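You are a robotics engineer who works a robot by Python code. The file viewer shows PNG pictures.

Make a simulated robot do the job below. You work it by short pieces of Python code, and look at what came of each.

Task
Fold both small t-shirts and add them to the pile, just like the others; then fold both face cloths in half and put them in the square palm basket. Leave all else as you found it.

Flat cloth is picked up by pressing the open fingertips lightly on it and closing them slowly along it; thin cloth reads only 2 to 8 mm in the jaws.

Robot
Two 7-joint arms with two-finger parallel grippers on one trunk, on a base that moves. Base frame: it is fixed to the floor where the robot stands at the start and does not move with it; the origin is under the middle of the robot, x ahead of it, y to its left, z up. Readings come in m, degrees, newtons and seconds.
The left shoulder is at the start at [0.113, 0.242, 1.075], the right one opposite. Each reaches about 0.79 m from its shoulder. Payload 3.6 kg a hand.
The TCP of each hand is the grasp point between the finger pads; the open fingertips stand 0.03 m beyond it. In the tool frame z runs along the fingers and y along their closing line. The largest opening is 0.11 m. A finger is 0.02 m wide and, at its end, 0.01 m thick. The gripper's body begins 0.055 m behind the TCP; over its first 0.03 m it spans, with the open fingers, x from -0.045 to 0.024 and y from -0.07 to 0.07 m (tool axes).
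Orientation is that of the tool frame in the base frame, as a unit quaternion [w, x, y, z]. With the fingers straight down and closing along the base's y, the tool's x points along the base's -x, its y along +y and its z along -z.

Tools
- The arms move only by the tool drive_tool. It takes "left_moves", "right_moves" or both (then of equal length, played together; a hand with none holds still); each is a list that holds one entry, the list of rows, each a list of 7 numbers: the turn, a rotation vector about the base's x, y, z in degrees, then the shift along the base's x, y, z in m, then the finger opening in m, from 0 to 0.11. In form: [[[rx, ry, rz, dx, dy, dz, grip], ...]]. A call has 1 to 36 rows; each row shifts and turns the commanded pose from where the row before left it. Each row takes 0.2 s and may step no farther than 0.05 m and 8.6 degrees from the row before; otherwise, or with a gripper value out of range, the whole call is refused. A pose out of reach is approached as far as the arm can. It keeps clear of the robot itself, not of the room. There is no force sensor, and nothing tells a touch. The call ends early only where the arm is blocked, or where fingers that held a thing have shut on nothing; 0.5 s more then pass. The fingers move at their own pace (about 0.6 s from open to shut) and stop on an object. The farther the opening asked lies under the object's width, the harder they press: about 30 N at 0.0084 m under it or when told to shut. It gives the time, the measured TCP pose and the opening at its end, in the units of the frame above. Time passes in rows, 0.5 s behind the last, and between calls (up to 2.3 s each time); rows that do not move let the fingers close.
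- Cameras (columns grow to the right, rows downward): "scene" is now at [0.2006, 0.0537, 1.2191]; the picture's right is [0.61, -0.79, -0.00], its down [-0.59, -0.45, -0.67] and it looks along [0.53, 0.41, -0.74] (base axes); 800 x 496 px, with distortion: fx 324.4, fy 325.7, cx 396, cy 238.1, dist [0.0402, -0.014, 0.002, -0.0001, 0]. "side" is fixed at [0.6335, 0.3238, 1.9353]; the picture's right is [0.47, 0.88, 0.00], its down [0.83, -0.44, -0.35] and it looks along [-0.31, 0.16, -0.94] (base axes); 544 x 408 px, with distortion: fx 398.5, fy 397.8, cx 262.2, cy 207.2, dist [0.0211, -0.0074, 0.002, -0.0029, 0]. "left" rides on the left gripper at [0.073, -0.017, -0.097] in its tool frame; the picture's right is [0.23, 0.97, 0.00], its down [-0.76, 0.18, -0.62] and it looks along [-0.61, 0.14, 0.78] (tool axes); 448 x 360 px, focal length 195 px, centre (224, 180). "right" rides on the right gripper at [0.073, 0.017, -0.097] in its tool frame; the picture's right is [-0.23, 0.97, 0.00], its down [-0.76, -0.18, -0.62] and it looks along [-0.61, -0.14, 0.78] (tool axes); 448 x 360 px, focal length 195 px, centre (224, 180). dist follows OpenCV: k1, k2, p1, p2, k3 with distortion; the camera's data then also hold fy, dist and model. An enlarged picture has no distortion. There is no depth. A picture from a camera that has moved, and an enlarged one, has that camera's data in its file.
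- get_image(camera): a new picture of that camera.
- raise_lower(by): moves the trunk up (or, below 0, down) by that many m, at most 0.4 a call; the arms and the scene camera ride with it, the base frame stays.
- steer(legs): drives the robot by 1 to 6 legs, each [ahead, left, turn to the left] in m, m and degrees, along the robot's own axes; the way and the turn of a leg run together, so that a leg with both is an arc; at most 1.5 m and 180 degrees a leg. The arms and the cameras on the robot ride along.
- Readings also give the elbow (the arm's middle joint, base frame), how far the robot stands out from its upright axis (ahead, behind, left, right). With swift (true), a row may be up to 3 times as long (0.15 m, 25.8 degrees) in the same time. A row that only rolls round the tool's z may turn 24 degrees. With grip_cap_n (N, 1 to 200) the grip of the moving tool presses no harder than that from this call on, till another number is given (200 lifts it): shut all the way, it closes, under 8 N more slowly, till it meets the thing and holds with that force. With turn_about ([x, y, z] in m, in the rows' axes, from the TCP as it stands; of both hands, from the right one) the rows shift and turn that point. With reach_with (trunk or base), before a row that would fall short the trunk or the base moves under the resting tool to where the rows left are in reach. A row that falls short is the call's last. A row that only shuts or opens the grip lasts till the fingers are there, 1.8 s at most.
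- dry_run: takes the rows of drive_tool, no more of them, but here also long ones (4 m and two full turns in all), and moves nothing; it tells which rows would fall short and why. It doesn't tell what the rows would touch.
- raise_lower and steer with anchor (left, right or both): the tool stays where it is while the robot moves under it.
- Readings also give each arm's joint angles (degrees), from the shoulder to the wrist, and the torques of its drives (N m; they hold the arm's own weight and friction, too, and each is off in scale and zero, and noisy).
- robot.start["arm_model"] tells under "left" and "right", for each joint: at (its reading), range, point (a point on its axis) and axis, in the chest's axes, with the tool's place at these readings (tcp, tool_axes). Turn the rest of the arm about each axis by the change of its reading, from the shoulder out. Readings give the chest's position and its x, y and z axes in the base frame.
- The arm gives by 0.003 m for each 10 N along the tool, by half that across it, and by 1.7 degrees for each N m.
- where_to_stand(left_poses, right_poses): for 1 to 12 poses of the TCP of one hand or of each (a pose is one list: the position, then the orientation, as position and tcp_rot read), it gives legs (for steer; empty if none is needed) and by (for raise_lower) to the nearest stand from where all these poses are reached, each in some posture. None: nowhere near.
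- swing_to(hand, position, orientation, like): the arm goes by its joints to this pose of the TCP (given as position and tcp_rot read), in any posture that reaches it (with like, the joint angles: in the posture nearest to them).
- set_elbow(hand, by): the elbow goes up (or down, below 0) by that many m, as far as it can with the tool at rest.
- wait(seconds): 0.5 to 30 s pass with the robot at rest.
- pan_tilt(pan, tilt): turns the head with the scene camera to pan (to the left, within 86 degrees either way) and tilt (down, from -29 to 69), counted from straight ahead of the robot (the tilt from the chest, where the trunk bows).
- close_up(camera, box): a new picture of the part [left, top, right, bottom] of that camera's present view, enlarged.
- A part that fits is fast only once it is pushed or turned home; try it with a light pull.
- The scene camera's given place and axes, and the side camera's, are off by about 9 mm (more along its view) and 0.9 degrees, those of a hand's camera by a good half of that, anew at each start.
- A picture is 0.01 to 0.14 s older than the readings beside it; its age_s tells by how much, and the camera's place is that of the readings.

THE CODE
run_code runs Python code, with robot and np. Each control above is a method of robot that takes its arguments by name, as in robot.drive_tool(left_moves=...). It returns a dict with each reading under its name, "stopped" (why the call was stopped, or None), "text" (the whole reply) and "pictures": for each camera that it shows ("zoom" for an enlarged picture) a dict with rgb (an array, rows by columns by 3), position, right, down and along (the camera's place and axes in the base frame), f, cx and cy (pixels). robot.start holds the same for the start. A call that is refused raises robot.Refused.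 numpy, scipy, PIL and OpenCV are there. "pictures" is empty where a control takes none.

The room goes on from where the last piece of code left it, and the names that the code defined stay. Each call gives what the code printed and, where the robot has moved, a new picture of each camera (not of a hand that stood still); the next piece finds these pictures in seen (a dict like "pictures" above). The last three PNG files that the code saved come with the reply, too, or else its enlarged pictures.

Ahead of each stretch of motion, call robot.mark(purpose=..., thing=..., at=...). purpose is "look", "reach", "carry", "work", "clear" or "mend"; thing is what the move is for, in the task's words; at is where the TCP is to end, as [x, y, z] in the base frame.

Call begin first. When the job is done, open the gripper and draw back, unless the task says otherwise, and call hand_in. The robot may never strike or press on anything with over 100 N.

Request:
begin()

```text
The code runs in /workdir/runs/start0.
t: 0.0
left_position: [0.3288, 0.4641, 0.989]
left_tcp_rot: [-0.002, -0.004, 1.0, -0.001]
left_finger_gap: 0.11
left_joint angles: [103.7, -10.6, 66.9, 125.5, 22.8, 140.7, 9.1]
left_joint torques: [12.72, 0.21, -4.11, -1.11, 0.04, 0.07, -0.03]
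left_elbow: [0.4249, 0.2108, 1.079]
right_position: [0.3468, 0.0557, 0.9681]
right_tcp_rot: [0.004, 0.0, 1.0, 0.0]
right_finger_gap: 0.11
right_joint angles: [123.3, 2.5, -88.7, 111.6, -105.0, 103.2, -103.6]
right_joint torques: [15.85, 2.6, 5.9, -1.16, 0.04, -0.05, -0.02]
right_elbow: [0.4099, -0.2261, 1.1729]
trunk travel left (down, up): [-0.193, 0.57]
robot x, y, heading: [-0.0015, -0.002, 0.4]
stands out: [0.49, 0.27, 0.54, 0.3]
chest position: [0.094, 0.0001, 1.0795]
chest axes: [[0.9655, 0.0, -0.2603], [0.0, 1.0, -0.0001], [0.2603, 0.0001, 0.9655]]
head pan, tilt: [37.7, 47.7]
at 0 s; pictures: scene, right, left, side
```

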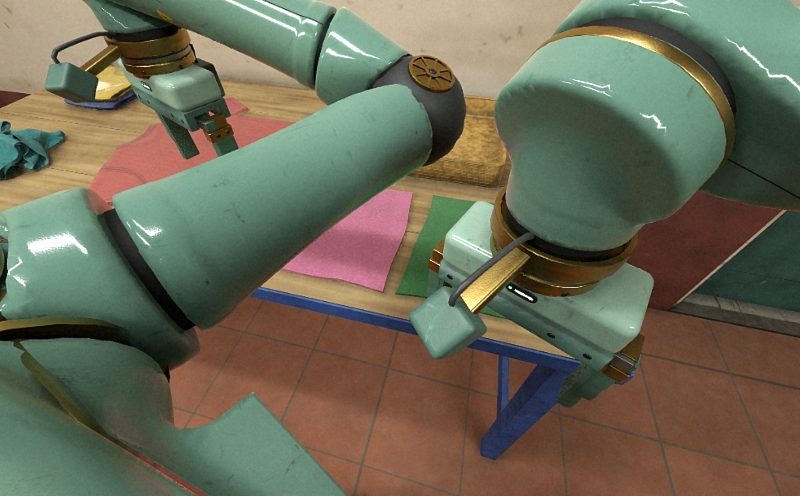

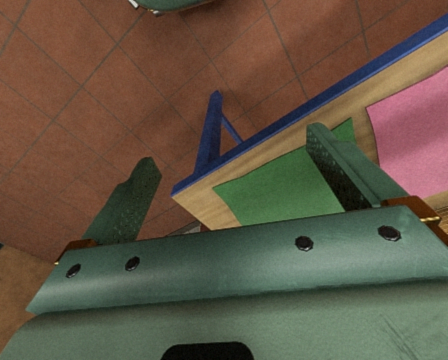

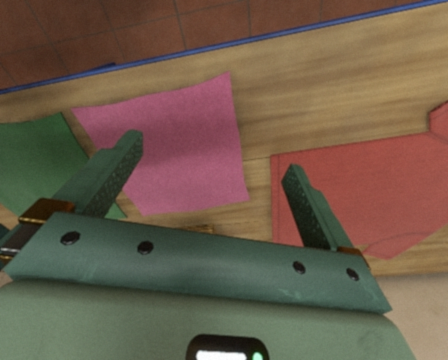

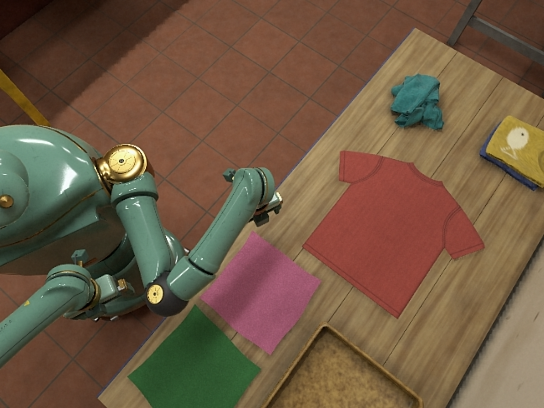

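```python
import pprint
print(robot.start.keys())
for k,v in robot.start.items():
    if k not in ('pictures','text'): pprint.pprint((k,v))
for c,p in robot.start['pictures'].items():
    print(c,{k:v for k,v in p.items() if k!='rgb'})
r=robot.close_up(camera='side',box=[454,100,544,200])
r=robot.close_up(camera='side',box=[370,55,470,145])
r=robot.close_up(camera='side',box=[290,130,500,330])
```

```text
dict_keys(['stopped', 'text', 't', 'left_position', 'left_tcp_rot', 'left_finger_gap', 'left_joint angles', 'left_joint torques', 'left_elbow', 'right_position', 'right_tcp_rot', 'right_finger_gap', 'right_joint angles', 'right_joint torques', 'right_elbow', 'trunk travel left (down, up)', 'robot x, y, heading', 'stands out', 'chest position', 'chest axes', 'head pan, tilt', 'pictures', 'arm_model'])
('stopped', None)
('t', 0.0)
('left_position', [0.3288, 0.4641, 0.989])
('left_tcp_rot', [-0.002, -0.004, 1.0, -0.001])
('left_finger_gap', 0.11)
('left_joint angles', [103.7, -10.6, 66.9, 125.5, 22.8, 140.7, 9.1])
('left_joint torques', [12.72, 0.21, -4.11, -1.11, 0.04, 0.07, -0.03])
('left_elbow', [0.4249, 0.2108, 1.079])
('right_position', [0.3468, 0.0557, 0.9681])
('right_tcp_rot', [0.004, 0.0, 1.0, 0.0])
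('right_finger_gap', 0.11)
('right_joint angles', [123.3, 2.5, -88.7, 111.6, -105.0, 103.2, -103.6])
('right_joint torques', [15.85, 2.6, 5.9, -1.16, 0.04, -0.05, -0.02])
('right_elbow', [0.4099, -0.2261, 1.1729])
('trunk travel left (down, up)', [-0.193, 0.57])
('robot x, y, heading', [-0.0015, -0.002, 0.4])
('stands out', [0.49, 0.27, 0.54, 0.3])
('chest position', [0.094, 0.0001, 1.0795])
('chest axes',
 [[0.9655, 0.0, -0.2603], [0.0, 1.0, -0.0001], [0.2603, 0.0001, 0.9655]])
('head pan, tilt', [37.7, 47.7])
('arm_model',
 {'left': {'at': [103.66, -10.62, 66.9, 125.51, 22.77, 140.71, 9.08],
           'axis': [[0.0, -1.0, -0.0001],
                    [-0.2367, -0.0001, 0.9716],
                    [-0.9549, 0.1843, -0.2327],
                    [-0.288, -0.3857, 0.8765],
                    [0.4962, -0.8429, -0.2079],
                    [-0.2563, -0.8553, 0.4503],
                    [-0.2584, 0.0013, 0.966]],
           'point': [[0.0193, 0.1735, 0.0002],
                     [0.0193, 0.2416, 0.0002],
                     [0.1086, 0.2243, 0.0219],
                     [0.3193, 0.2104, 0.085],
                     [0.2974, 0.299, 0.1169],
                     [0.2003, 0.4641, 0.1576],
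                     [0.2145, 0.4641, 0.1044]],
           'range': [[-66.0, 170.0],
                     [-23.0, 147.0],
                     [-147.0, 147.0],
                     [2.0, 144.0],
                     [-164.0, 164.0],
                     [-164.0, 164.0],
                     [-172.0, 172.0]],
           'slides': [False, False, False, False, False, False, False],
           'tcp': [0.2494, 0.4639, -0.026],
           'tool_axes': [[-0.966, -0.0064, -0.2584],
                         [-0.0058, 1.0, -0.0029],
                         [0.2584, -0.0013, -0.966]]},
  'right': {'at': [123.28, 2.51, -88.67, 111.59, -104.99, 103.15, -103.59],
            'axis': [[0.0, -1.0, -0.0001],
                     [0.5493, 0.0001, -0.8356],
                     [0.8348, -0.0438, 0.5487],
                     [-0.55, -0.0233, 0.8349],
                     [-0.2851, 0.9448, -0.1614],
                     [-0.676, 0.2045, -0.7079],
                     [0.269, 0.0008, -0.9631]],
            'point': [[0.0193, -0.1738, 0.0001],
                      [0.0193, -0.2419, 0.0001],
                      [0.0974, -0.246, 0.0515],
                      [0.2804, -0.2264, 0.1726],
                      [0.2771, -0.1298, 0.1731],
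                      [0.2212, 0.0552, 0.1414],
                      [0.236, 0.0553, 0.0885]],
            'range': [[-66.0, 170.0],
                      [-23.0, 147.0],
                      [-147.0, 147.0],
                      [2.0, 144.0],
                      [-164.0, 164.0],
                      [-164.0, 164.0],
                      [-172.0, 172.0]],
            'slides': [False, False, False, False, False, False, False],
            'tcp': [0.2723, 0.0554, -0.0416],
            'tool_axes': [[-0.9631, 0.0008, -0.269],
                          [0.0005, 1.0, 0.001],
                          [0.269, 0.0008, -0.9631]]}})
scene {'position': array([0.2006, 0.0537, 1.2191]), 'right': array([ 6.109e-01, -7.917e-01, -3.000e-04]), 'down': array([-0.5861, -0.452 , -0.6724]), 'along': array([ 0.5322,  0.4109, -0.7402]), 'f': 324.4, 'cx': 396.0, 'cy': 238.1, 'fy': 325.7, 'dist': array([ 0.0402, -0.014 ,  0.002 , -0.0001,  0.    ]), 'model': 'radial', 'age_s': 0.036}
right {'position': array([0.2733, 0.0736, 1.0642]), 'right': array([0.2279, 0.9737, 0.0029]), 'down': array([ 0.7568, -0.179 ,  0.6286]), 'along': array([ 0.6125, -0.1411, -0.7777]), 'f': 194.9, 'cx': 224.0, 'cy': 180.0, 'age_s': 0.02}
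left {'position': array([0.2557, 0.4474, 1.0879]), 'right': array([-2.334e-01,  9.724e-01, -2.000e-04]), 'down': array([0.7627, 0.1832, 0.6202]), 'along': array([ 0.6031,  0.1447, -0.7844]), 'f': 194.9, 'cx': 224.0, 'cy': 180.0, 'age_s': 0.037}
side {'position': array([0.6335, 0.3238, 1.9353]), 'right': array([0.4672, 0.8841, 0.    ]), 'down': array([ 0.8281, -0.4376, -0.3505]), 'along': array([-0.3098,  0.1637, -0.9366]), 'f': 398.5, 'cx': 262.2, 'cy': 207.2, 'fy': 397.8, 'dist': array([ 0.0211, -0.0074,  0.002 , -0.0029,  0.    ]), 'model': 'radial', 'age_s': 0.024}
at 0 s; pictures: 002_zoom.png, 003_zoom.png, 004_zoom.png
```

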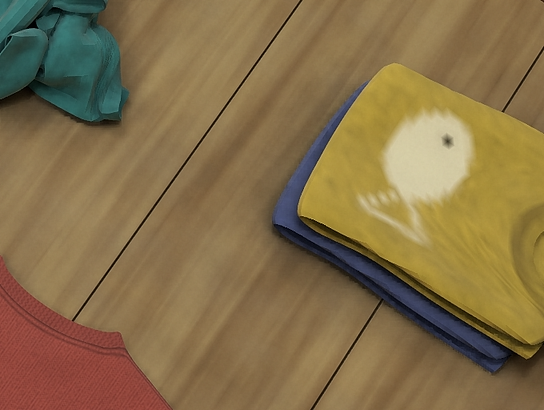

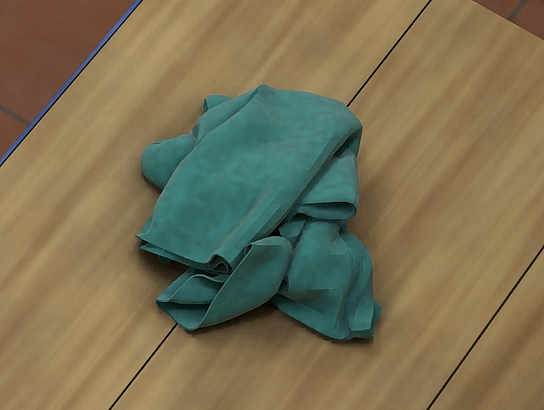

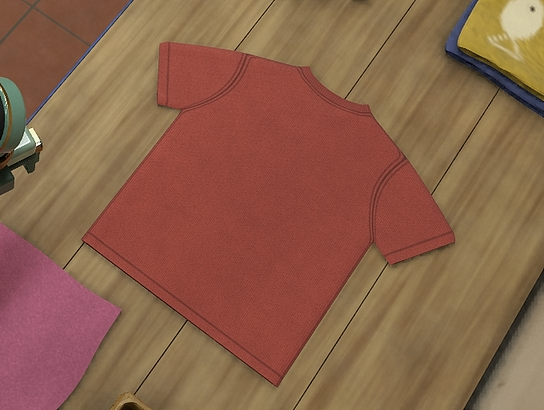

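```python
import cv2, numpy as np
from PIL import Image
from scipy.spatial.transform import Rotation as R
def K_(p):
    return np.array([[p['f'],0,p['cx']],[0,p.get('fy',p['f']),p['cy']],[0,0,1.]])
def D_(p):
    d=p.get('dist',None)
    return np.zeros(5) if d is None else np.array(d,float)
def RM(p): return np.array([p['right'],p['down'],p['along']],float)
def ray(p,u,v):
    x=cv2.undistortPoints(np.array([[[u,v]]],float),K_(p),D_(p))[0,0]
    d=RM(p).T@np.array([x[0],x[1],1.]); return np.array(p['position'],float),d/np.linalg.norm(d)
def onz(p,u,v,z):
    o,d=ray(p,u,v); return o+d*(z-o[2])/d[2]
def proj(p,P):
    P=np.atleast_2d(np.array(P,float)); c=(P-np.array(p['position']))@RM(p).T
    uv,_=cv2.projectPoints(c.reshape(-1,1,3),np.zeros(3),np.zeros(3),K_(p),D_(p)); return uv.reshape(-1,2)
def tri(*obs):
    A=np.zeros((3,3));b=np.zeros(3);rs=[]
    for p,u,v in obs:
        o,d=ray(p,u,v);M=np.eye(3)-np.outer(d,d);A+=M;b+=M@o;rs.append((o,M))
    X=np.linalg.solve(A,b); return X,[round(float(np.linalg.norm(M@(X-o))),4) for o,M in rs]
def save(a,name,s=1):
    im=Image.fromarray(np.asarray(a).astype(np.uint8))
    if s!=1: im=im.resize((int(im.width*s),int(im.height*s)),Image.LANCZOS)
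    im.save(name)
np.set_printoptions(precision=4,suppress=True)
S0=robot.start['pictures']
save(S0['side']['rgb'],'a.png',2)
save(S0['left']['rgb'],'b.png',2)
save(S0['scene']['rgb'],'c.png',1.5)
```

```text
at 0 s; pictures: a.png, b.png, c.png
```

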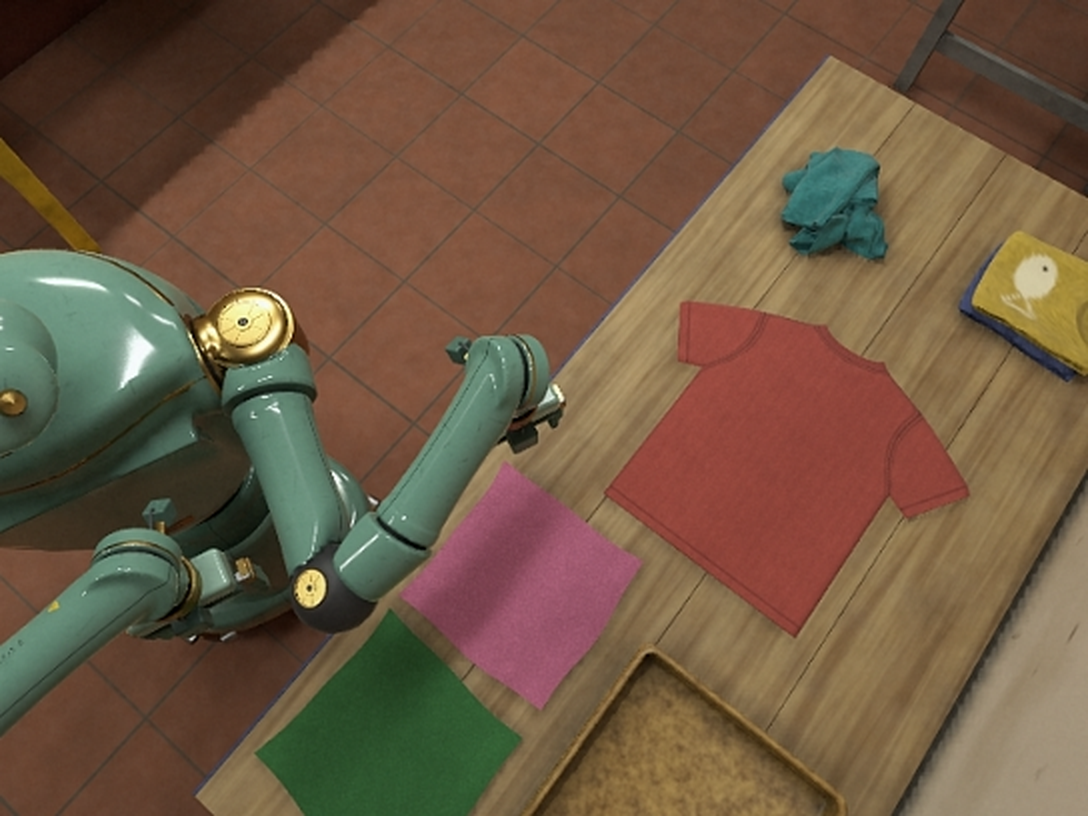

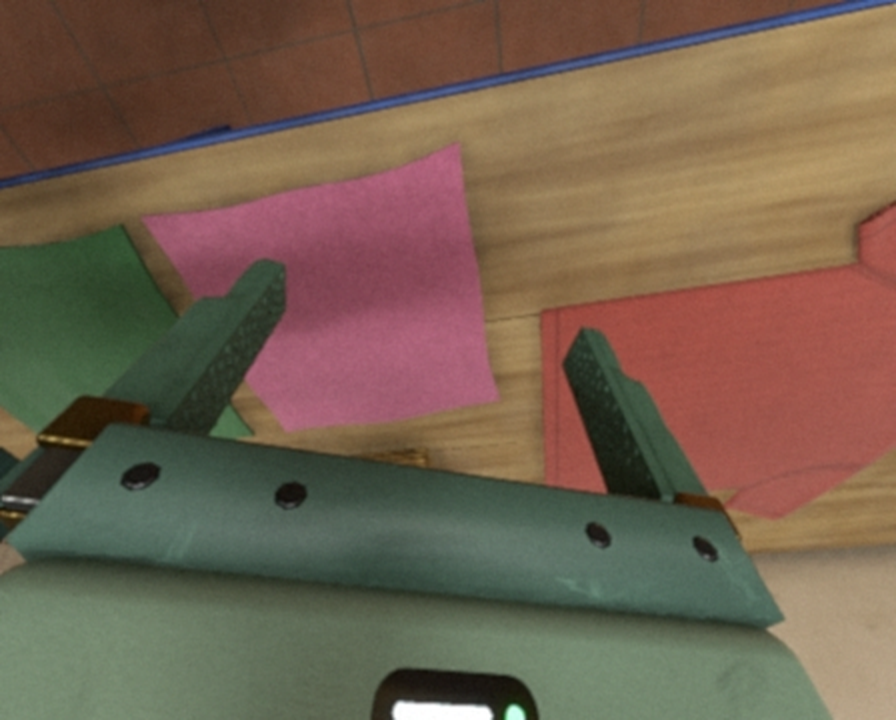

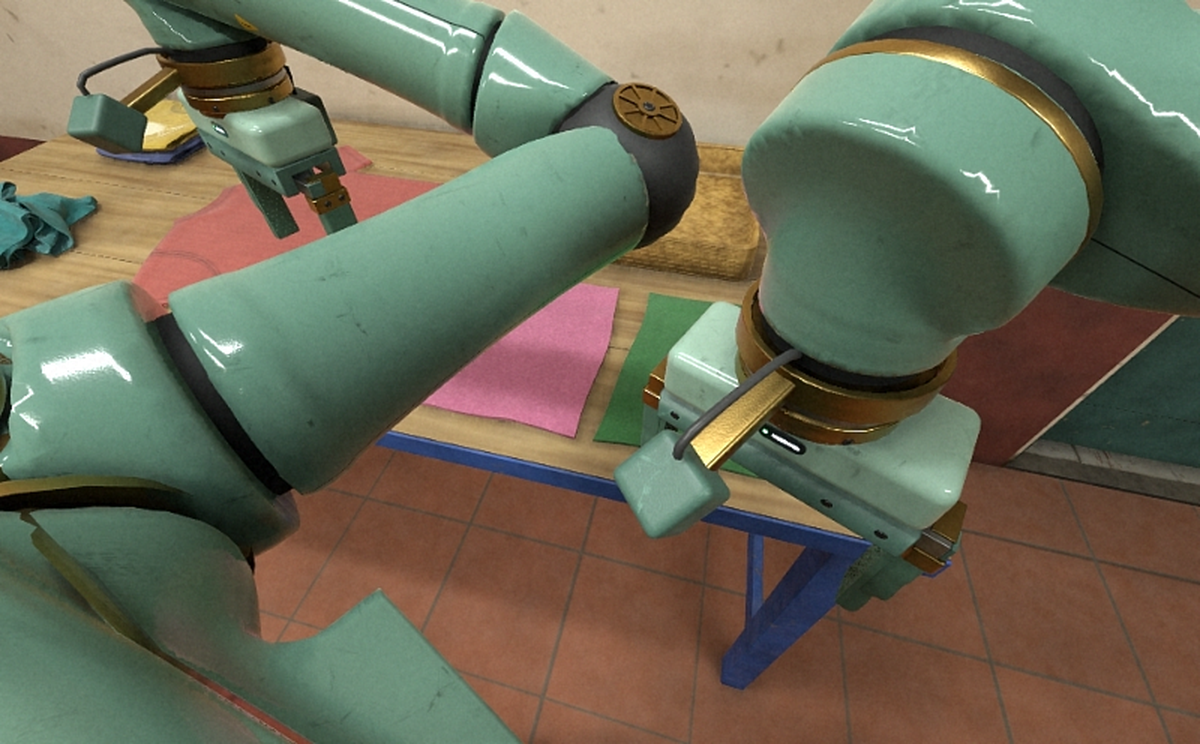

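```python
sd,lf,sc,rt=S0['side'],S0['left'],S0['scene'],S0['right']
h=lambda u,v,s:((u+.5)/s-.5,(v+.5)/s-.5)
print(tri((sd,*h(505,462,2)),(lf,*h(459,144,2))))
print(tri((sd,*h(641,563,2)),(lf,*h(498,399,2))))
print(tri((sd,*h(541,710,2)),(lf,*h(288,430,2)),(sc,*h(618,288,1.5))))
print(tri((sd,*h(401,597,2)),(lf,*h(143,217,2)),(sc,*h(573,437,1.5)),(rt,367,107)))
print(tri((sd,*h(392,611,2)),(lf,*h(124,225,2)),(sc,*h(594,441,1.5)),(rt,352,118)))
print(tri((sd,*h(522,739,2)),(lf,*h(254,434,2)),(sc,*h(650,293,1.5))))
print(tri((sd,*h(607,494,2)),(lf,*h(542,311,2))))
print(tri((sd,*h(256,752,2)),(rt,212,187)))
```

```text
(array([0.3035, 0.4653, 0.7752]), [0.0012, 0.0012])
(array([0.532 , 0.5683, 0.7799]), [0.001, 0.001])
(array([0.6378, 0.3469, 0.7817]), [0.002, 0.002, 0.0025])
(array([0.41  , 0.244 , 0.7864]), [0.0056, 0.0037, 0.0008, 0.0049])
(array([0.4216, 0.2256, 0.7843]), [0.0058, 0.0038, 0.0021, 0.0064])
(array([0.6578, 0.307 , 0.7795]), [0.0018, 0.0025, 0.0025])
(array([0.4192, 0.5763, 0.7745]), [0.0001, 0.0001])
(array([ 0.5076, -0.0074,  0.7824]), [0.0035, 0.0035])
at 0 s; pictures: none, as the robot has not moved
```

```python
ZT=0.778
def ortho(p,x0,x1,y0,y1,z=ZT,res=0.0015,grid=0.1,name=None,pts=()):
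    # picture: up = +x, left = +y
    xs=np.arange(x1,x0,-res); ys=np.arange(y1,y0,-res)
    X,Y=np.meshgrid(xs,ys,indexing='ij')
    P=np.stack([X,Y,np.full_like(X,z)],-1).reshape(-1,3)
    c=(P-np.array(p['position']))@RM(p).T
    x=c[:,0]/c[:,2];y=c[:,1]/c[:,2];d=D_(p);r2=x*x+y*y
    k=1+d[0]*r2+d[1]*r2**2+d[4]*r2**3
    xd=x*k+2*d[2]*x*y+d[3]*(r2+2*x*x); yd=y*k+d[2]*(r2+2*y*y)+2*d[3]*x*y
    u=p['f']*xd+p['cx'];v=p.get('fy',p['f'])*yd+p['cy']
    bad=(c[:,2]<=0.01)|(r2>4);u[bad]=-99
    im=cv2.remap(np.ascontiguousarray(p['rgb']),u.reshape(X.shape).astype(np.float32),v.reshape(X.shape).astype(np.float32),cv2.INTER_CUBIC)
    raw=im.copy()
    if grid:
        ov=im.copy()
        for gx in np.arange(np.ceil(x0/grid)*grid,x1,grid):
            r=int(round((x1-gx)/res));cv2.line(ov,(0,r),(im.shape[1],r),(255,255,255),1)
        for gy in np.arange(np.ceil(y0/grid)*grid,y1,grid):
            cc=int(round((y1-gy)/res));cv2.line(ov,(cc,0),(cc,im.shape[0]),(255,255,255),1)
        im=cv2.addWeighted(ov,0.35,im,0.65,0)
        for gx in np.arange(np.ceil(x0/grid)*grid,x1,grid):
            r=int(round((x1-gx)/res));cv2.putText(im,'%.2f'%gx,(2,r-2),0,0.4,(255,255,0),1)
        for gy in np.arange(np.ceil(y0/grid)*grid,y1,grid):
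            cc=int(round((y1-gy)/res));cv2.putText(im,'%.2f'%gy,(cc+2,12),0,0.4,(255,255,0),1)
    for q in pts:
        cv2.circle(im,(int(round((y1-q[1])/res)),int(round((x1-q[0])/res))),4,(0,255,255),1)
    if name: save(im,name)
    return raw
ortho(sd,-0.2,1.2,-0.2,1.7,name='a.png',res=0.0015);
for n,(u,v) in dict(tabFL=(830,57),tabNR=(196,797),edgeback1=(1088,470),edgeback2=(893,816),tabL2=(1088,197)).items(): print(n,onz(sd,*h(u,v,2),ZT))
```

```text
tabFL [-0.1139  1.362   0.778 ]
tabNR [ 0.5209 -0.0997  0.778 ]
edgeback1 [0.7246 1.2358 0.778 ]
edgeback2 [0.9652 0.6898 0.778 ]
tabL2 [0.3483 1.5722 0.778 ]
at 0 s; pictures: a.png
```

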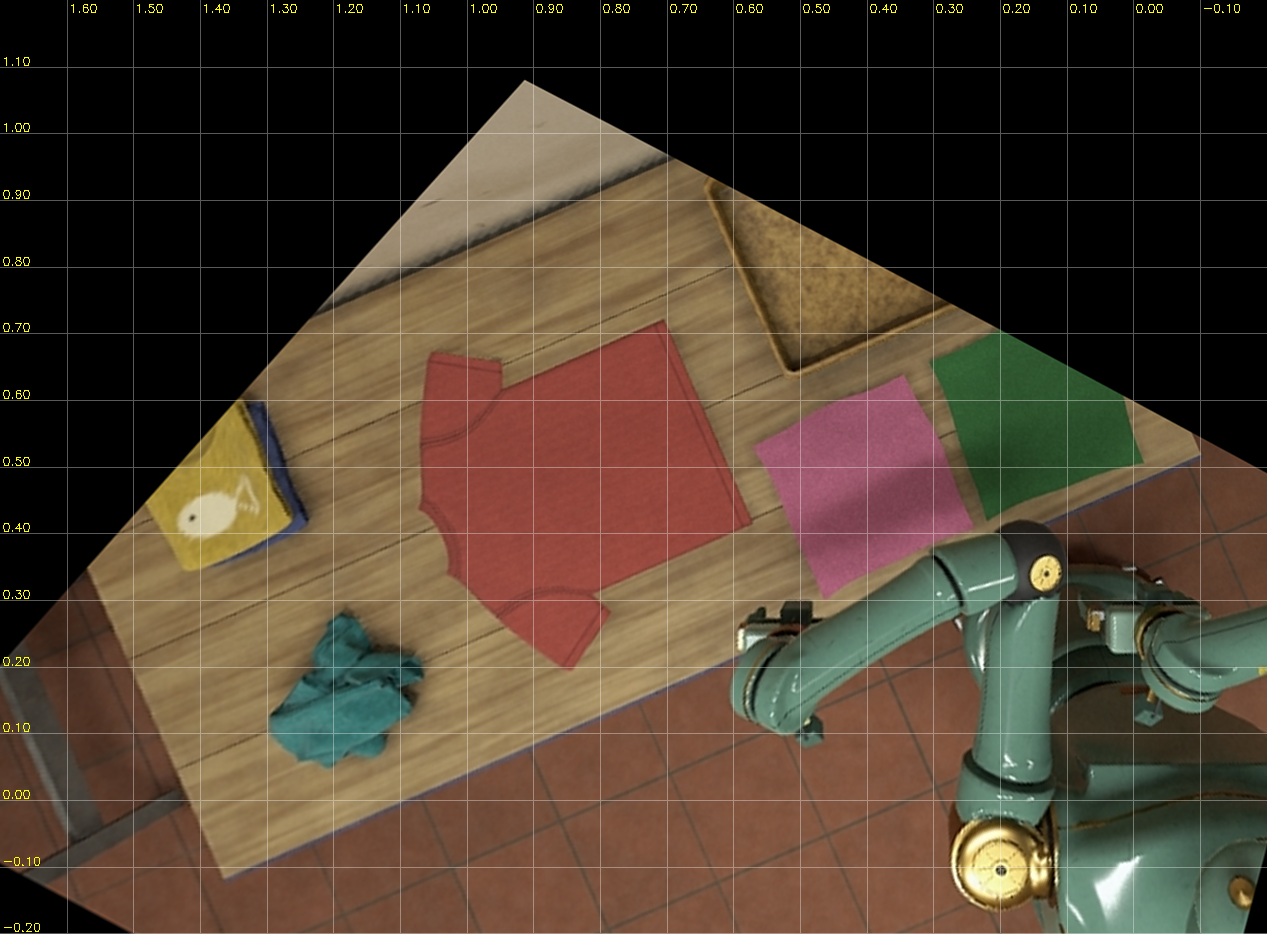

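```python
TH=np.radians(23.5)
nA=np.array([np.cos(TH),np.sin(TH),0]); nB=np.array([-np.sin(TH),np.cos(TH),0]); nZ=np.array([0,0,1.])
MT=np.array([nA,nB,nZ])   # base->table
def T(P): return np.array(P,float)@MT.T
def B(p): return np.array(p,float)@MT
def sample(p,P):
    sh=P.shape[:-1];P=P.reshape(-1,3)
    c=(P-np.array(p['position']))@RM(p).T
    x=c[:,0]/c[:,2];y=c[:,1]/c[:,2];d=D_(p);r2=x*x+y*y
    k=1+d[0]*r2+d[1]*r2**2+d[4]*r2**3
    xd=x*k+2*d[2]*x*y+d[3]*(r2+2*x*x); yd=y*k+d[2]*(r2+2*y*y)+2*d[3]*x*y
    u=p['f']*xd+p['cx'];v=p.get('fy',p['f'])*yd+p['cy']
    H,W=p['rgb'].shape[:2]
    bad=(c[:,2]<=0.01)|(r2>4)|(u<0)|(v<0)|(u>W-1)|(v>H-1);u[bad]=-99
    im=cv2.remap(np.ascontiguousarray(p['rgb']),u.reshape(sh).astype(np.float32),v.reshape(sh).astype(np.float32),cv2.INTER_CUBIC)
    return im,~bad.reshape(sh)
def top(ps,a0,a1,b0,b1,z=None,res=0.001,grid=0.05,name=None,pts=()):
    z=ZT if z is None else z
    if isinstance(ps,dict): ps=[ps]
    A,Bb=np.meshgrid(np.arange(a1,a0,-res),np.arange(b1,b0,-res),indexing='ij')
    P=B(np.stack([A,Bb,np.full_like(A,z)],-1))
    im=np.zeros(A.shape+(3,),np.uint8)
    for p in ps:
        i,m=sample(p,P); im[m]=i[m]
    raw=im.copy()
    if grid:
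        ov=im.copy()
        ga=np.arange(np.ceil(a0/grid)*grid,a1,grid); gb=np.arange(np.ceil(b0/grid)*grid,b1,grid)
        for g in ga: r=int(round((a1-g)/res));cv2.line(ov,(0,r),(im.shape[1],r),(255,255,255),1)
        for g in gb: r=int(round((b1-g)/res));cv2.line(ov,(r,0),(r,im.shape[0]),(255,255,255),1)
        im=cv2.addWeighted(ov,0.22,im,0.78,0)
        for g in ga: r=int(round((a1-g)/res));cv2.putText(im,'%.2f'%g,(2,r-2),0,0.4,(255,255,0),1)
        for g in gb: r=int(round((b1-g)/res));cv2.putText(im,'%.2f'%g,(r+2,12),0,0.4,(255,255,0),1)
    for q in pts: cv2.circle(im,(int(round((b1-q[1])/res)),int(round((a1-q[0])/res))),4,(0,255,255),1)
    if name: save(im,name)
    return raw
def zoom(cam,box): return robot.close_up(camera=cam,box=[float(x) for x in box])['pictures']['zoom']
def tiles(cam,p,a0,a1,b0,b1,w=136,z=None):
    z=ZT if z is None else z
    H,W=p['rgb'].shape[:2]; hh=w*H/W
    A,Bb=np.meshgrid(np.linspace(a0,a1,25),np.linspace(b0,b1,25))
    uv=proj(p,B(np.stack([A.ravel(),Bb.ravel(),np.full(A.size,z)],-1)))
    uv=uv[(uv[:,0]>=0)&(uv[:,0]<W)&(uv[:,1]>=0)&(uv[:,1]<H)]
    u0,v0=uv.min(0);u1,v1=uv.max(0); out=[p]
    nu=max(1,int(np.ceil((u1-u0)/(w*.92))));nv=max(1,int(np.ceil((v1-v0)/(hh*.92))))
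    for i in range(nu):
        for j in range(nv):
            cu=u0+(i+.5)*(u1-u0)/nu;cv=v0+(j+.5)*(v1-v0)/nv
            if not ((abs(uv[:,0]-cu)<w/2)&(abs(uv[:,1]-cv)<hh/2)).any(): continue
            l=np.clip(cu-w/2,0,W-w);t=np.clip(cv-hh/2,0,H-hh)
            out.append(zoom(cam,[round(l),round(t),min(W,round(l+w)),min(H,round(t+hh))]))
    return out
Z0=tiles('side',sd,0.42,1.17,-0.3,1.32)
print(len(Z0),{k:v for k,v in Z0[1].items() if k!='rgb'})
top(Z0,0.38,1.2,0.25,1.35,name='a.png',res=0.001);
top(Z0,0.38,1.2,-0.35,0.5,name='b.png',res=0.001);
z=zoom('side',[472,112,544,196]);save(z['rgb'],'c.png',2)
```

```text
18 {'position': array([0.6335, 0.3238, 1.9353]), 'right': array([0.4672, 0.8841, 0.    ]), 'down': array([ 0.8281, -0.4376, -0.3505]), 'along': array([-0.3098,  0.1637, -0.9366]), 'f': 1599.4, 'cx': 723.3, 'cy': 173.6, 'age_s': 0.024}
at 0 s; pictures: a.png, b.png, c.png
```

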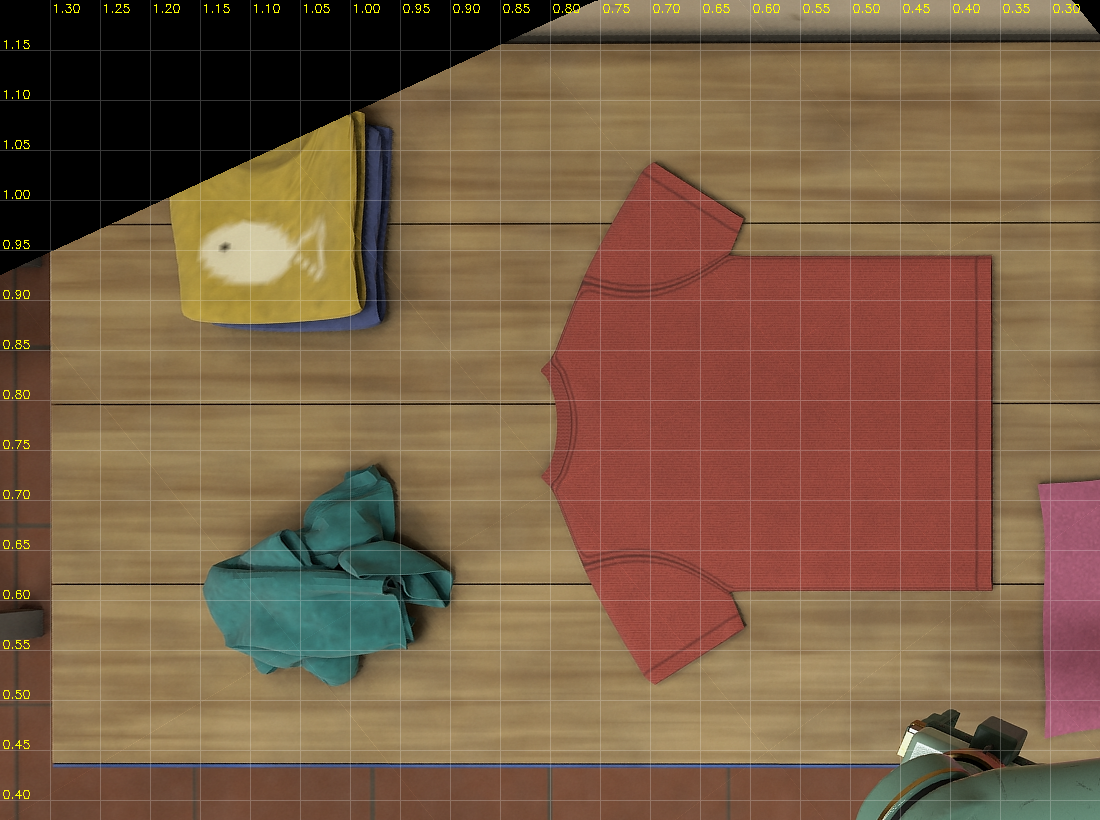

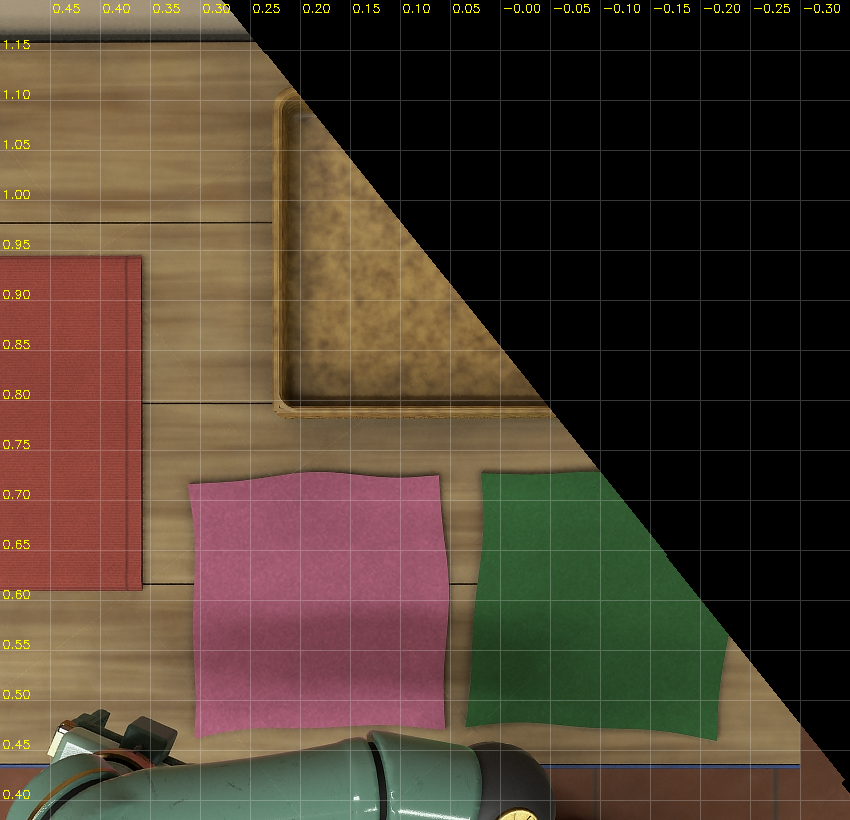

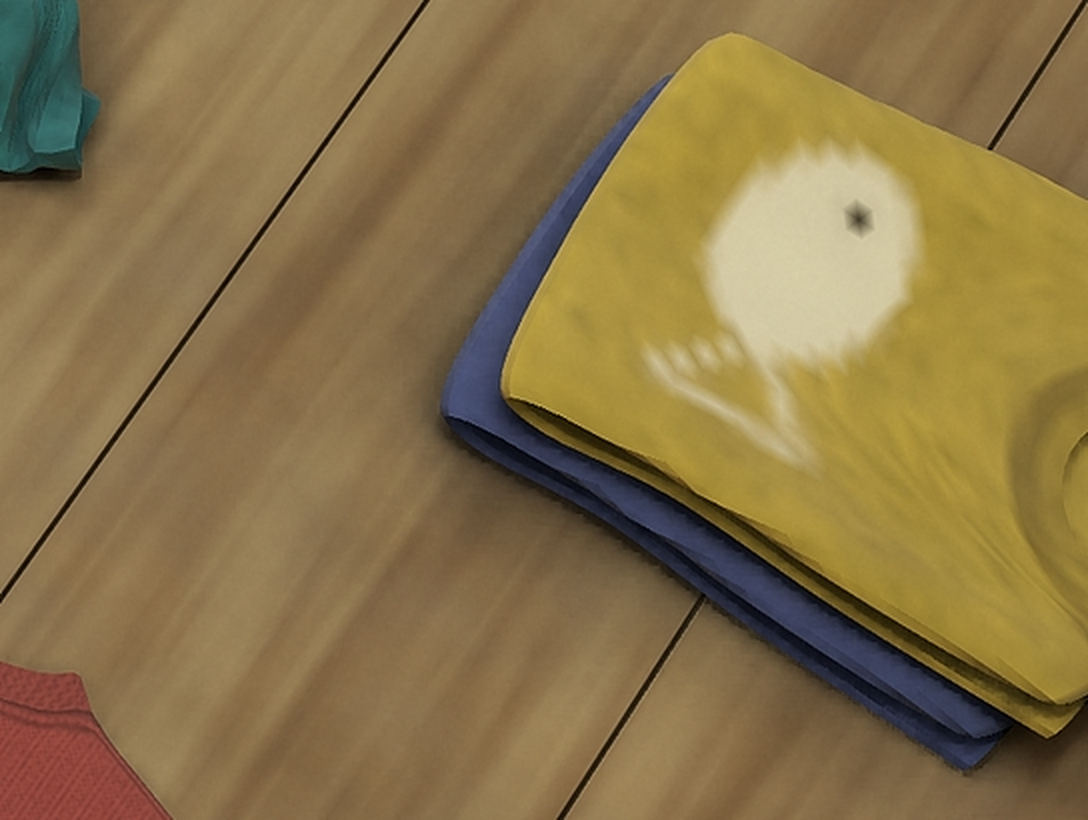

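```python
z=zoom('side',[0,110,290,330]);save(z['rgb'],'a.png',2)
def quat(Rm):
    q=R.from_matrix(Rm).as_quat(); return [float(q[3]),float(q[0]),float(q[1]),float(q[2])]
def rotm(q): return R.from_quat([q[1],q[2],q[3],q[0]]).as_matrix()
R_DOWN=np.array([[-1,0,0],[0,1,0],[0,0,-1.]])
def ori(yaw=0,tilt=0,tdir=0):
    """table-frame: yaw of the hand (0: jaws close along b, camera to the robot); finger tips lean by tilt toward the direction tdir"""
    Rz=R.from_euler('z',yaw,degrees=True).as_matrix()
    d=np.array([np.cos(np.radians(tdir)),np.sin(np.radians(tdir)),0]); ax=np.cross([0,0,-1.],d)
    return MT.T@R.from_rotvec(ax*np.radians(tilt)).as_matrix()@Rz@R_DOWN
def pose(p,Rm): return [float(x) for x in B(p)]+quat(Rm)
for tilt in (0,20,35):
  for amax in (0.95,1.02,1.08):
    r=robot.where_to_stand(left_poses=[pose([amax,0.72,0.81],ori(0,tilt)),pose([0.6,0.72,0.81],ori(0,0))],right_poses=[pose([0.94,0.38,0.81],ori(0,tilt)),pose([0.6,0.38,0.81],ori(0,0))])
    print(tilt,amax,r['text'])
```

```text
0 0.95 legs: None
by: None
0 1.02 legs: None
by: None
0 1.08 legs: None
by: None
20 0.95 legs: [[0.075, 0.525, 0.0], [0.0, 0.0, 30.0]]
by: 0.0
20 1.02 legs: [[0.075, 0.675, 0.0], [0.0, 0.0, 15.0]]
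by: 0.1
20 1.08 legs: None
by: None
35 0.95 legs: [[0.075, 0.525, 0.0], [0.0, 0.0, 30.0]]
by: 0.0
35 1.02 legs: [[0.075, 0.675, 0.0], [0.0, 0.0, 15.0]]
by: 0.1
35 1.08 legs: [[0.075, 0.675, 0.0], [0.0, 0.0, 15.0]]
by: 0.1
at 0 s; pictures: scene, side, a.png
```

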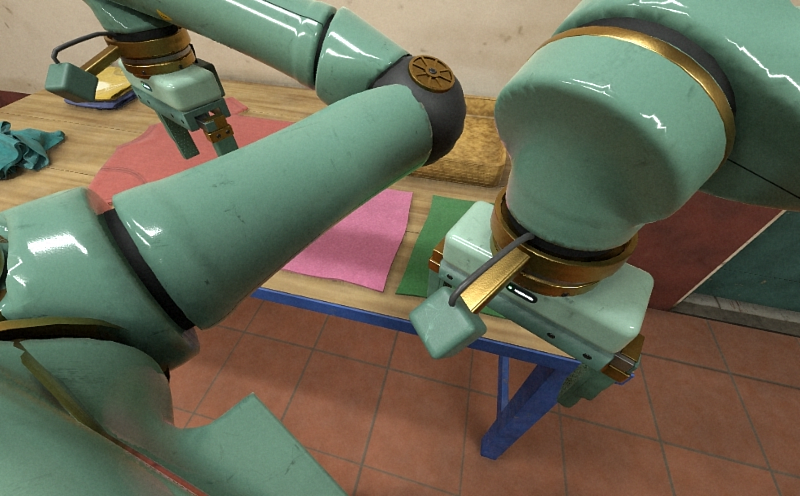

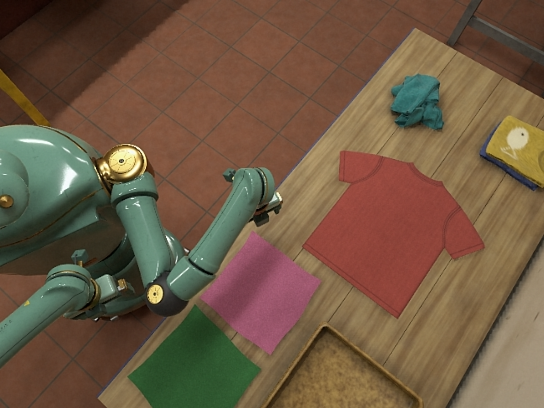

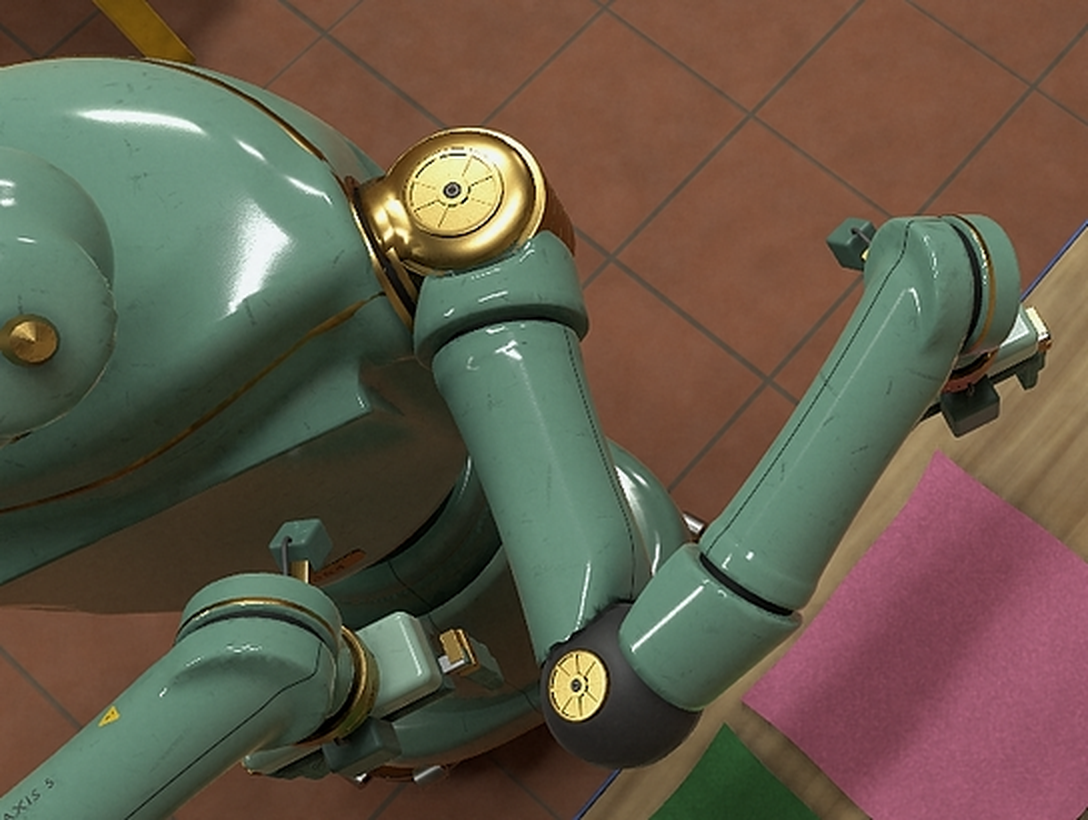

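```python
def stand(r,st=None):
    st=st or robot.start
    if r.get('legs') is None: return None
    x,y,hd=st['robot x, y, heading']
    for l in r['legs']:
        c,s=np.cos(np.radians(hd)),np.sin(np.radians(hd)); x+=c*l[0]-s*l[1]; y+=s*l[0]+c*l[1]; hd+=l[2]
    t=T([x,y,0]); return round(t[0],3),round(t[1],3),round(hd-23.5,1),r['by']
for z in (0.81,0.9):
  for amax in (0.8,0.85,0.88,0.91,0.94,0.97,1.0):
    r=robot.where_to_stand(left_poses=[pose([amax,0.78,z],ori(0,0))],right_poses=[pose([amax,0.36,z],ori(0,0))])
    print(z,amax,stand(r))
for amax in (0.95,1.0,1.03,1.06,1.09,1.12,1.15):
    r=robot.where_to_stand(left_poses=[pose([amax,0.78,0.81],ori(0,40))],right_poses=[pose([amax,0.36,0.81],ori(0,40))])
    print('tilt40',amax,stand(r))
```

```text
0.81 0.8 (np.float64(0.273), np.float64(0.452), -8.1, 0.0)
0.81 0.85 (np.float64(0.273), np.float64(0.452), 6.9, 0.0)
0.81 0.88 (np.float64(0.273), np.float64(0.452), 6.9, 0.0)
0.81 0.91 (np.float64(0.332), np.float64(0.59), -8.1, 0.1)
0.81 0.94 None
0.81 0.97 None
0.81 1.0 None
0.9 0.8 (np.float64(0.273), np.float64(0.452), -8.1, 0.0)
0.9 0.85 (np.float64(0.342), np.float64(0.423), 6.9, 0.1)
0.9 0.88 (np.float64(0.342), np.float64(0.423), 6.9, 0.1)
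0.9 0.91 (np.float64(0.332), np.float64(0.59), -8.1, 0.1)
0.9 0.94 (np.float64(0.332), np.float64(0.59), -8.1, 0.1)
0.9 0.97 None
0.9 1.0 None
tilt40 0.95 (np.float64(0.273), np.float64(0.452), 6.9, 0.0)
tilt40 1.0 (np.float64(0.273), np.float64(0.452), 6.9, 0.0)
tilt40 1.03 (np.float64(0.273), np.float64(0.452), 6.9, 0.0)
tilt40 1.06 None
tilt40 1.09 None
tilt40 1.12 None
tilt40 1.15 None
at 0 s; pictures: scene, side
```

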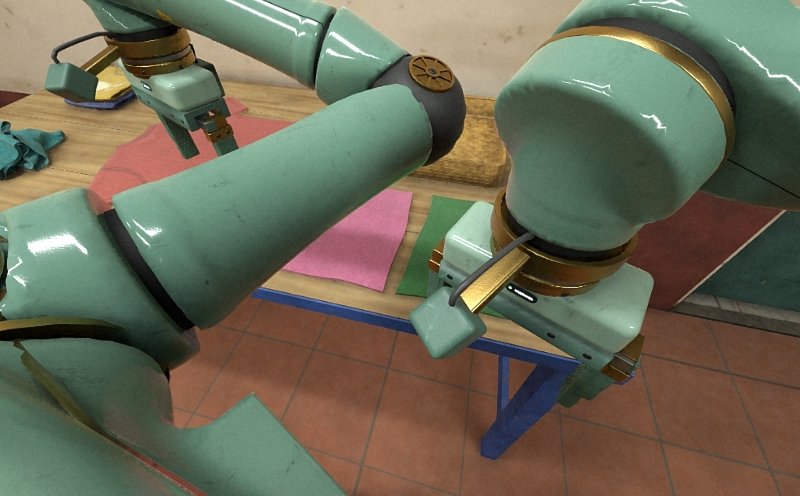

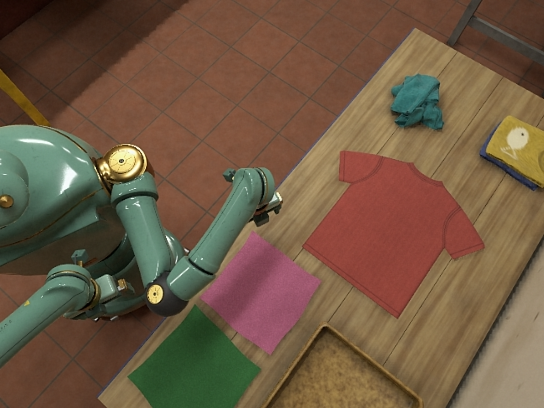

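```python
for amax in (0.8,0.85,0.88,0.91,0.94,0.97,1.0,1.05,1.1,1.2):
    r=robot.where_to_stand(left_poses=[pose([amax,0.41,0.81],ori(0,0))],right_poses=[pose([amax,0.0,0.81],ori(0,0))])
    print(amax,stand(r))
for amax in (0.95,1.0,1.03,1.06,1.09,1.12,1.15,1.2):
    r=robot.where_to_stand(left_poses=[pose([amax,0.41,0.81],ori(0,40))],right_poses=[pose([amax,0.0,0.81],ori(0,40))])
    print('tilt40',amax,stand(r))
print(robot.dry_run(left_moves=[[[0,0,0,0.4,-0.22,-0.18,0.11]]])['text'])
print(robot.dry_run(left_moves=[[[0,0,0,0.34,-0.22,-0.18,0.11]]])['text'])
```

```text
0.8 (np.float64(0.254), np.float64(0.216), -8.1, 0.0)
0.85 (np.float64(0.352), np.float64(0.255), -8.1, 0.1)
0.88 (np.float64(0.352), np.float64(0.255), -8.1, 0.1)
0.91 (np.float64(0.352), np.float64(0.255), -8.1, 0.1)
0.94 None
0.97 None
1.0 None
1.05 None
1.1 None
1.2 None
tilt40 0.95 (np.float64(0.352), np.float64(0.255), -8.1, 0.1)
tilt40 1.0 (np.float64(0.352), np.float64(0.255), -8.1, 0.1)
tilt40 1.03 (np.float64(0.352), np.float64(0.255), -8.1, 0.1)
tilt40 1.06 None
tilt40 1.09 None
tilt40 1.12 None
tilt40 1.15 None
tilt40 1.2 None
left hand would fall short: row 1 (row 1: the arm is stretched; short by 0.02 m and 0.0 degrees; the last pose is in reach with the trunk moved by -0.15 m; with reach_with the robot looks for a place from which the rows are in reach)
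every row is in reach
at 0 s; pictures: scene, side
```

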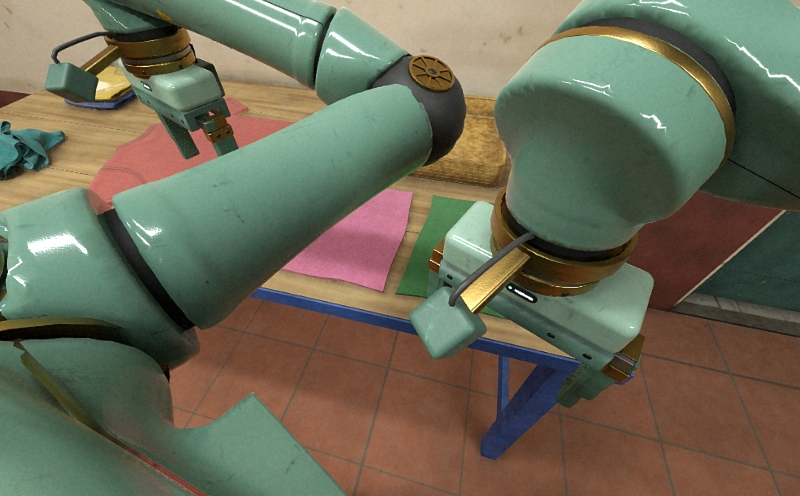

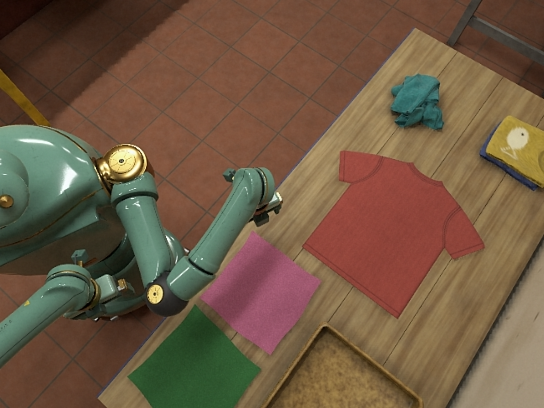

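```python
ST=dict(robot.start)
def upd(r):
    for k,v in r.items():
        if k not in('pictures','text'): ST[k]=v
    if r.get('stopped'): print('STOPPED:',r['stopped'])
    return r
def base():
    x,y,hd=ST['robot x, y, heading']; t=T([x,y,0]); return np.array([t[0],t[1],hd-23.5])
def leg_to(a,b,hd=0):
    a0,b0,h0=base(); th=np.radians(hd-h0); c,s=np.cos(np.radians(h0)),np.sin(np.radians(h0))
    d=np.array([c*(a-a0)+s*(b-b0),-s*(a-a0)+c*(b-b0)])
    if abs(th)>1e-3:
        V=np.array([[np.sin(th),-(1-np.cos(th))],[1-np.cos(th),np.sin(th)]])/th; d=np.linalg.solve(V,d)
    return [float(d[0]),float(d[1]),float(hd-h0)]
def status():
    print('t',ST['t'],'base',base(),'chest',T(ST['chest position']))
    for hnd in('left','right'):
        Rm=MT@rotm(ST[hnd+'_tcp_rot']); p=T(ST[hnd+'_position'])
        print(hnd,'tcp',p,'tip',p+0.03*Rm[:,2],'z',Rm[:,2].round(2),'y',Rm[:,1].round(2),'gap',ST[hnd+'_finger_gap'])
        print('   q',ST[hnd+'_joint angles'],'tau',ST[hnd+'_joint torques'],'elbow',T(ST[hnd+'_elbow']).round(3))
def mark(purpose,thing,at): robot.mark(purpose=purpose,thing=thing,at=[float(x) for x in B(at)])
mark('reach','red t-shirt',[0.6,0.55,0.97])
l=leg_to(0.17,0.53);print(l)
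r=upd(robot.steer(legs=[l]));print(r['text']);status()
```

```text
[0.06274507286666299, 0.5587281321893519, 23.1]
t: 3.6
left_position: [0.0824, 1.099, 0.9886]
left_tcp_rot: [-0.001, -0.199, 0.98, -0.001]
left_finger_gap: 0.11
left_joint angles: [103.6, -10.6, 66.9, 125.5, 22.8, 140.7, 9.1]
left_joint torques: [12.35, 0.12, -4.42, -1.26, 0.1, 0.04, 0.02]
left_elbow: [0.268, 0.901, 1.078]
right_position: [0.2561, 0.7287, 0.9678]
right_tcp_rot: [0.003, -0.195, 0.981, 0.001]
right_finger_gap: 0.11
right_joint angles: [123.2, 2.5, -88.7, 111.6, -105.0, 103.1, -103.6]
right_joint torques: [15.58, 2.74, 6.54, -1.28, 0.0, -0.06, 0.04]
right_elbow: [0.4231, 0.4919, 1.1732]
trunk travel left (down, up): [-0.193, 0.57]
robot x, y, heading: [-0.0427, 0.5409, 22.8]
stands out: [0.49, 0.28, 0.54, 0.3]
chest position: [0.0439, 0.5803, 1.0794]
chest axes: [[0.8915, 0.3707, -0.2603], [-0.384, 0.9233, -0.0005], [0.2402, 0.1004, 0.9655]]
head pan, tilt: [37.7, 47.7]
t 3.6 base [ 0.1765  0.5131 -0.7   ] chest [0.2717 0.5147 1.0794]
left tcp [0.5138 0.975  0.9886] tip [0.5137 0.9749 0.9586] z [-0. -0. -1.] y [ 0.01  1.   -0.  ] gap 0.11
   q [103.6, -10.6, 66.9, 125.5, 22.8, 140.7, 9.1] tau [12.35, 0.12, -4.42, -1.26, 0.1, 0.04, 0.02] elbow [0.605 0.719 1.078]
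right tcp [0.5254 0.5661 0.9678] tip [0.5256 0.5662 0.9378] z [ 0.01  0.   -1.  ] y [0.02 1.   0.  ] gap 0.11
   q [123.2, 2.5, -88.7, 111.6, -105.0, 103.1, -103.6] tau [15.58, 2.74, 6.54, -1.28, 0.0, -0.06, 0.04] elbow [0.584 0.282 1.173]
at 4 s; pictures: scene, right, left, side
```

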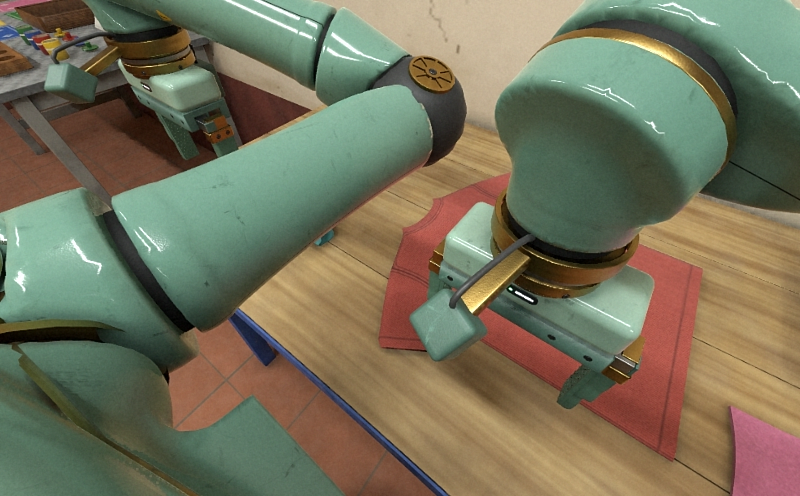

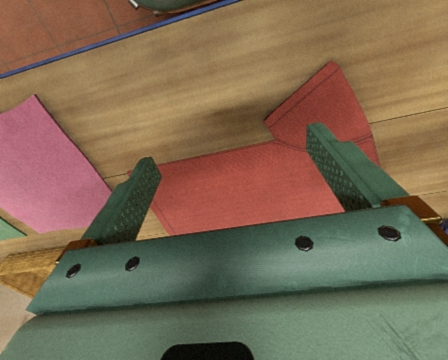

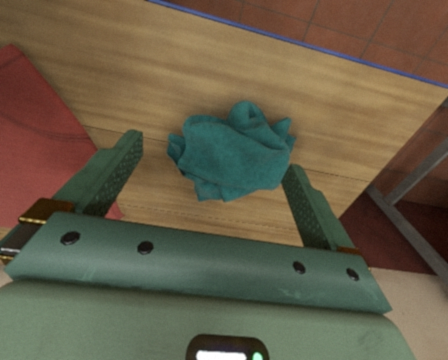

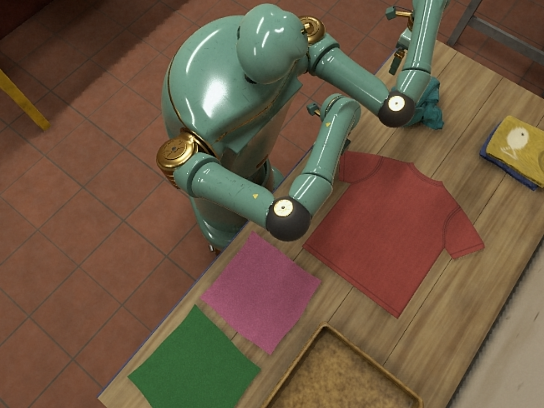

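```python
S1=dict(seen)
zl1=zoom('left',[150,80,320,216]);save(zl1['rgb'],'a.png',2)
top(S1['scene'],0.38,1.2,0.2,1.0,name='b.png')
top(S1['right'],0.38,1.0,0.0,0.9,name='c.png')
```

```text
at 4 s; pictures: a.png, b.png, c.png
```

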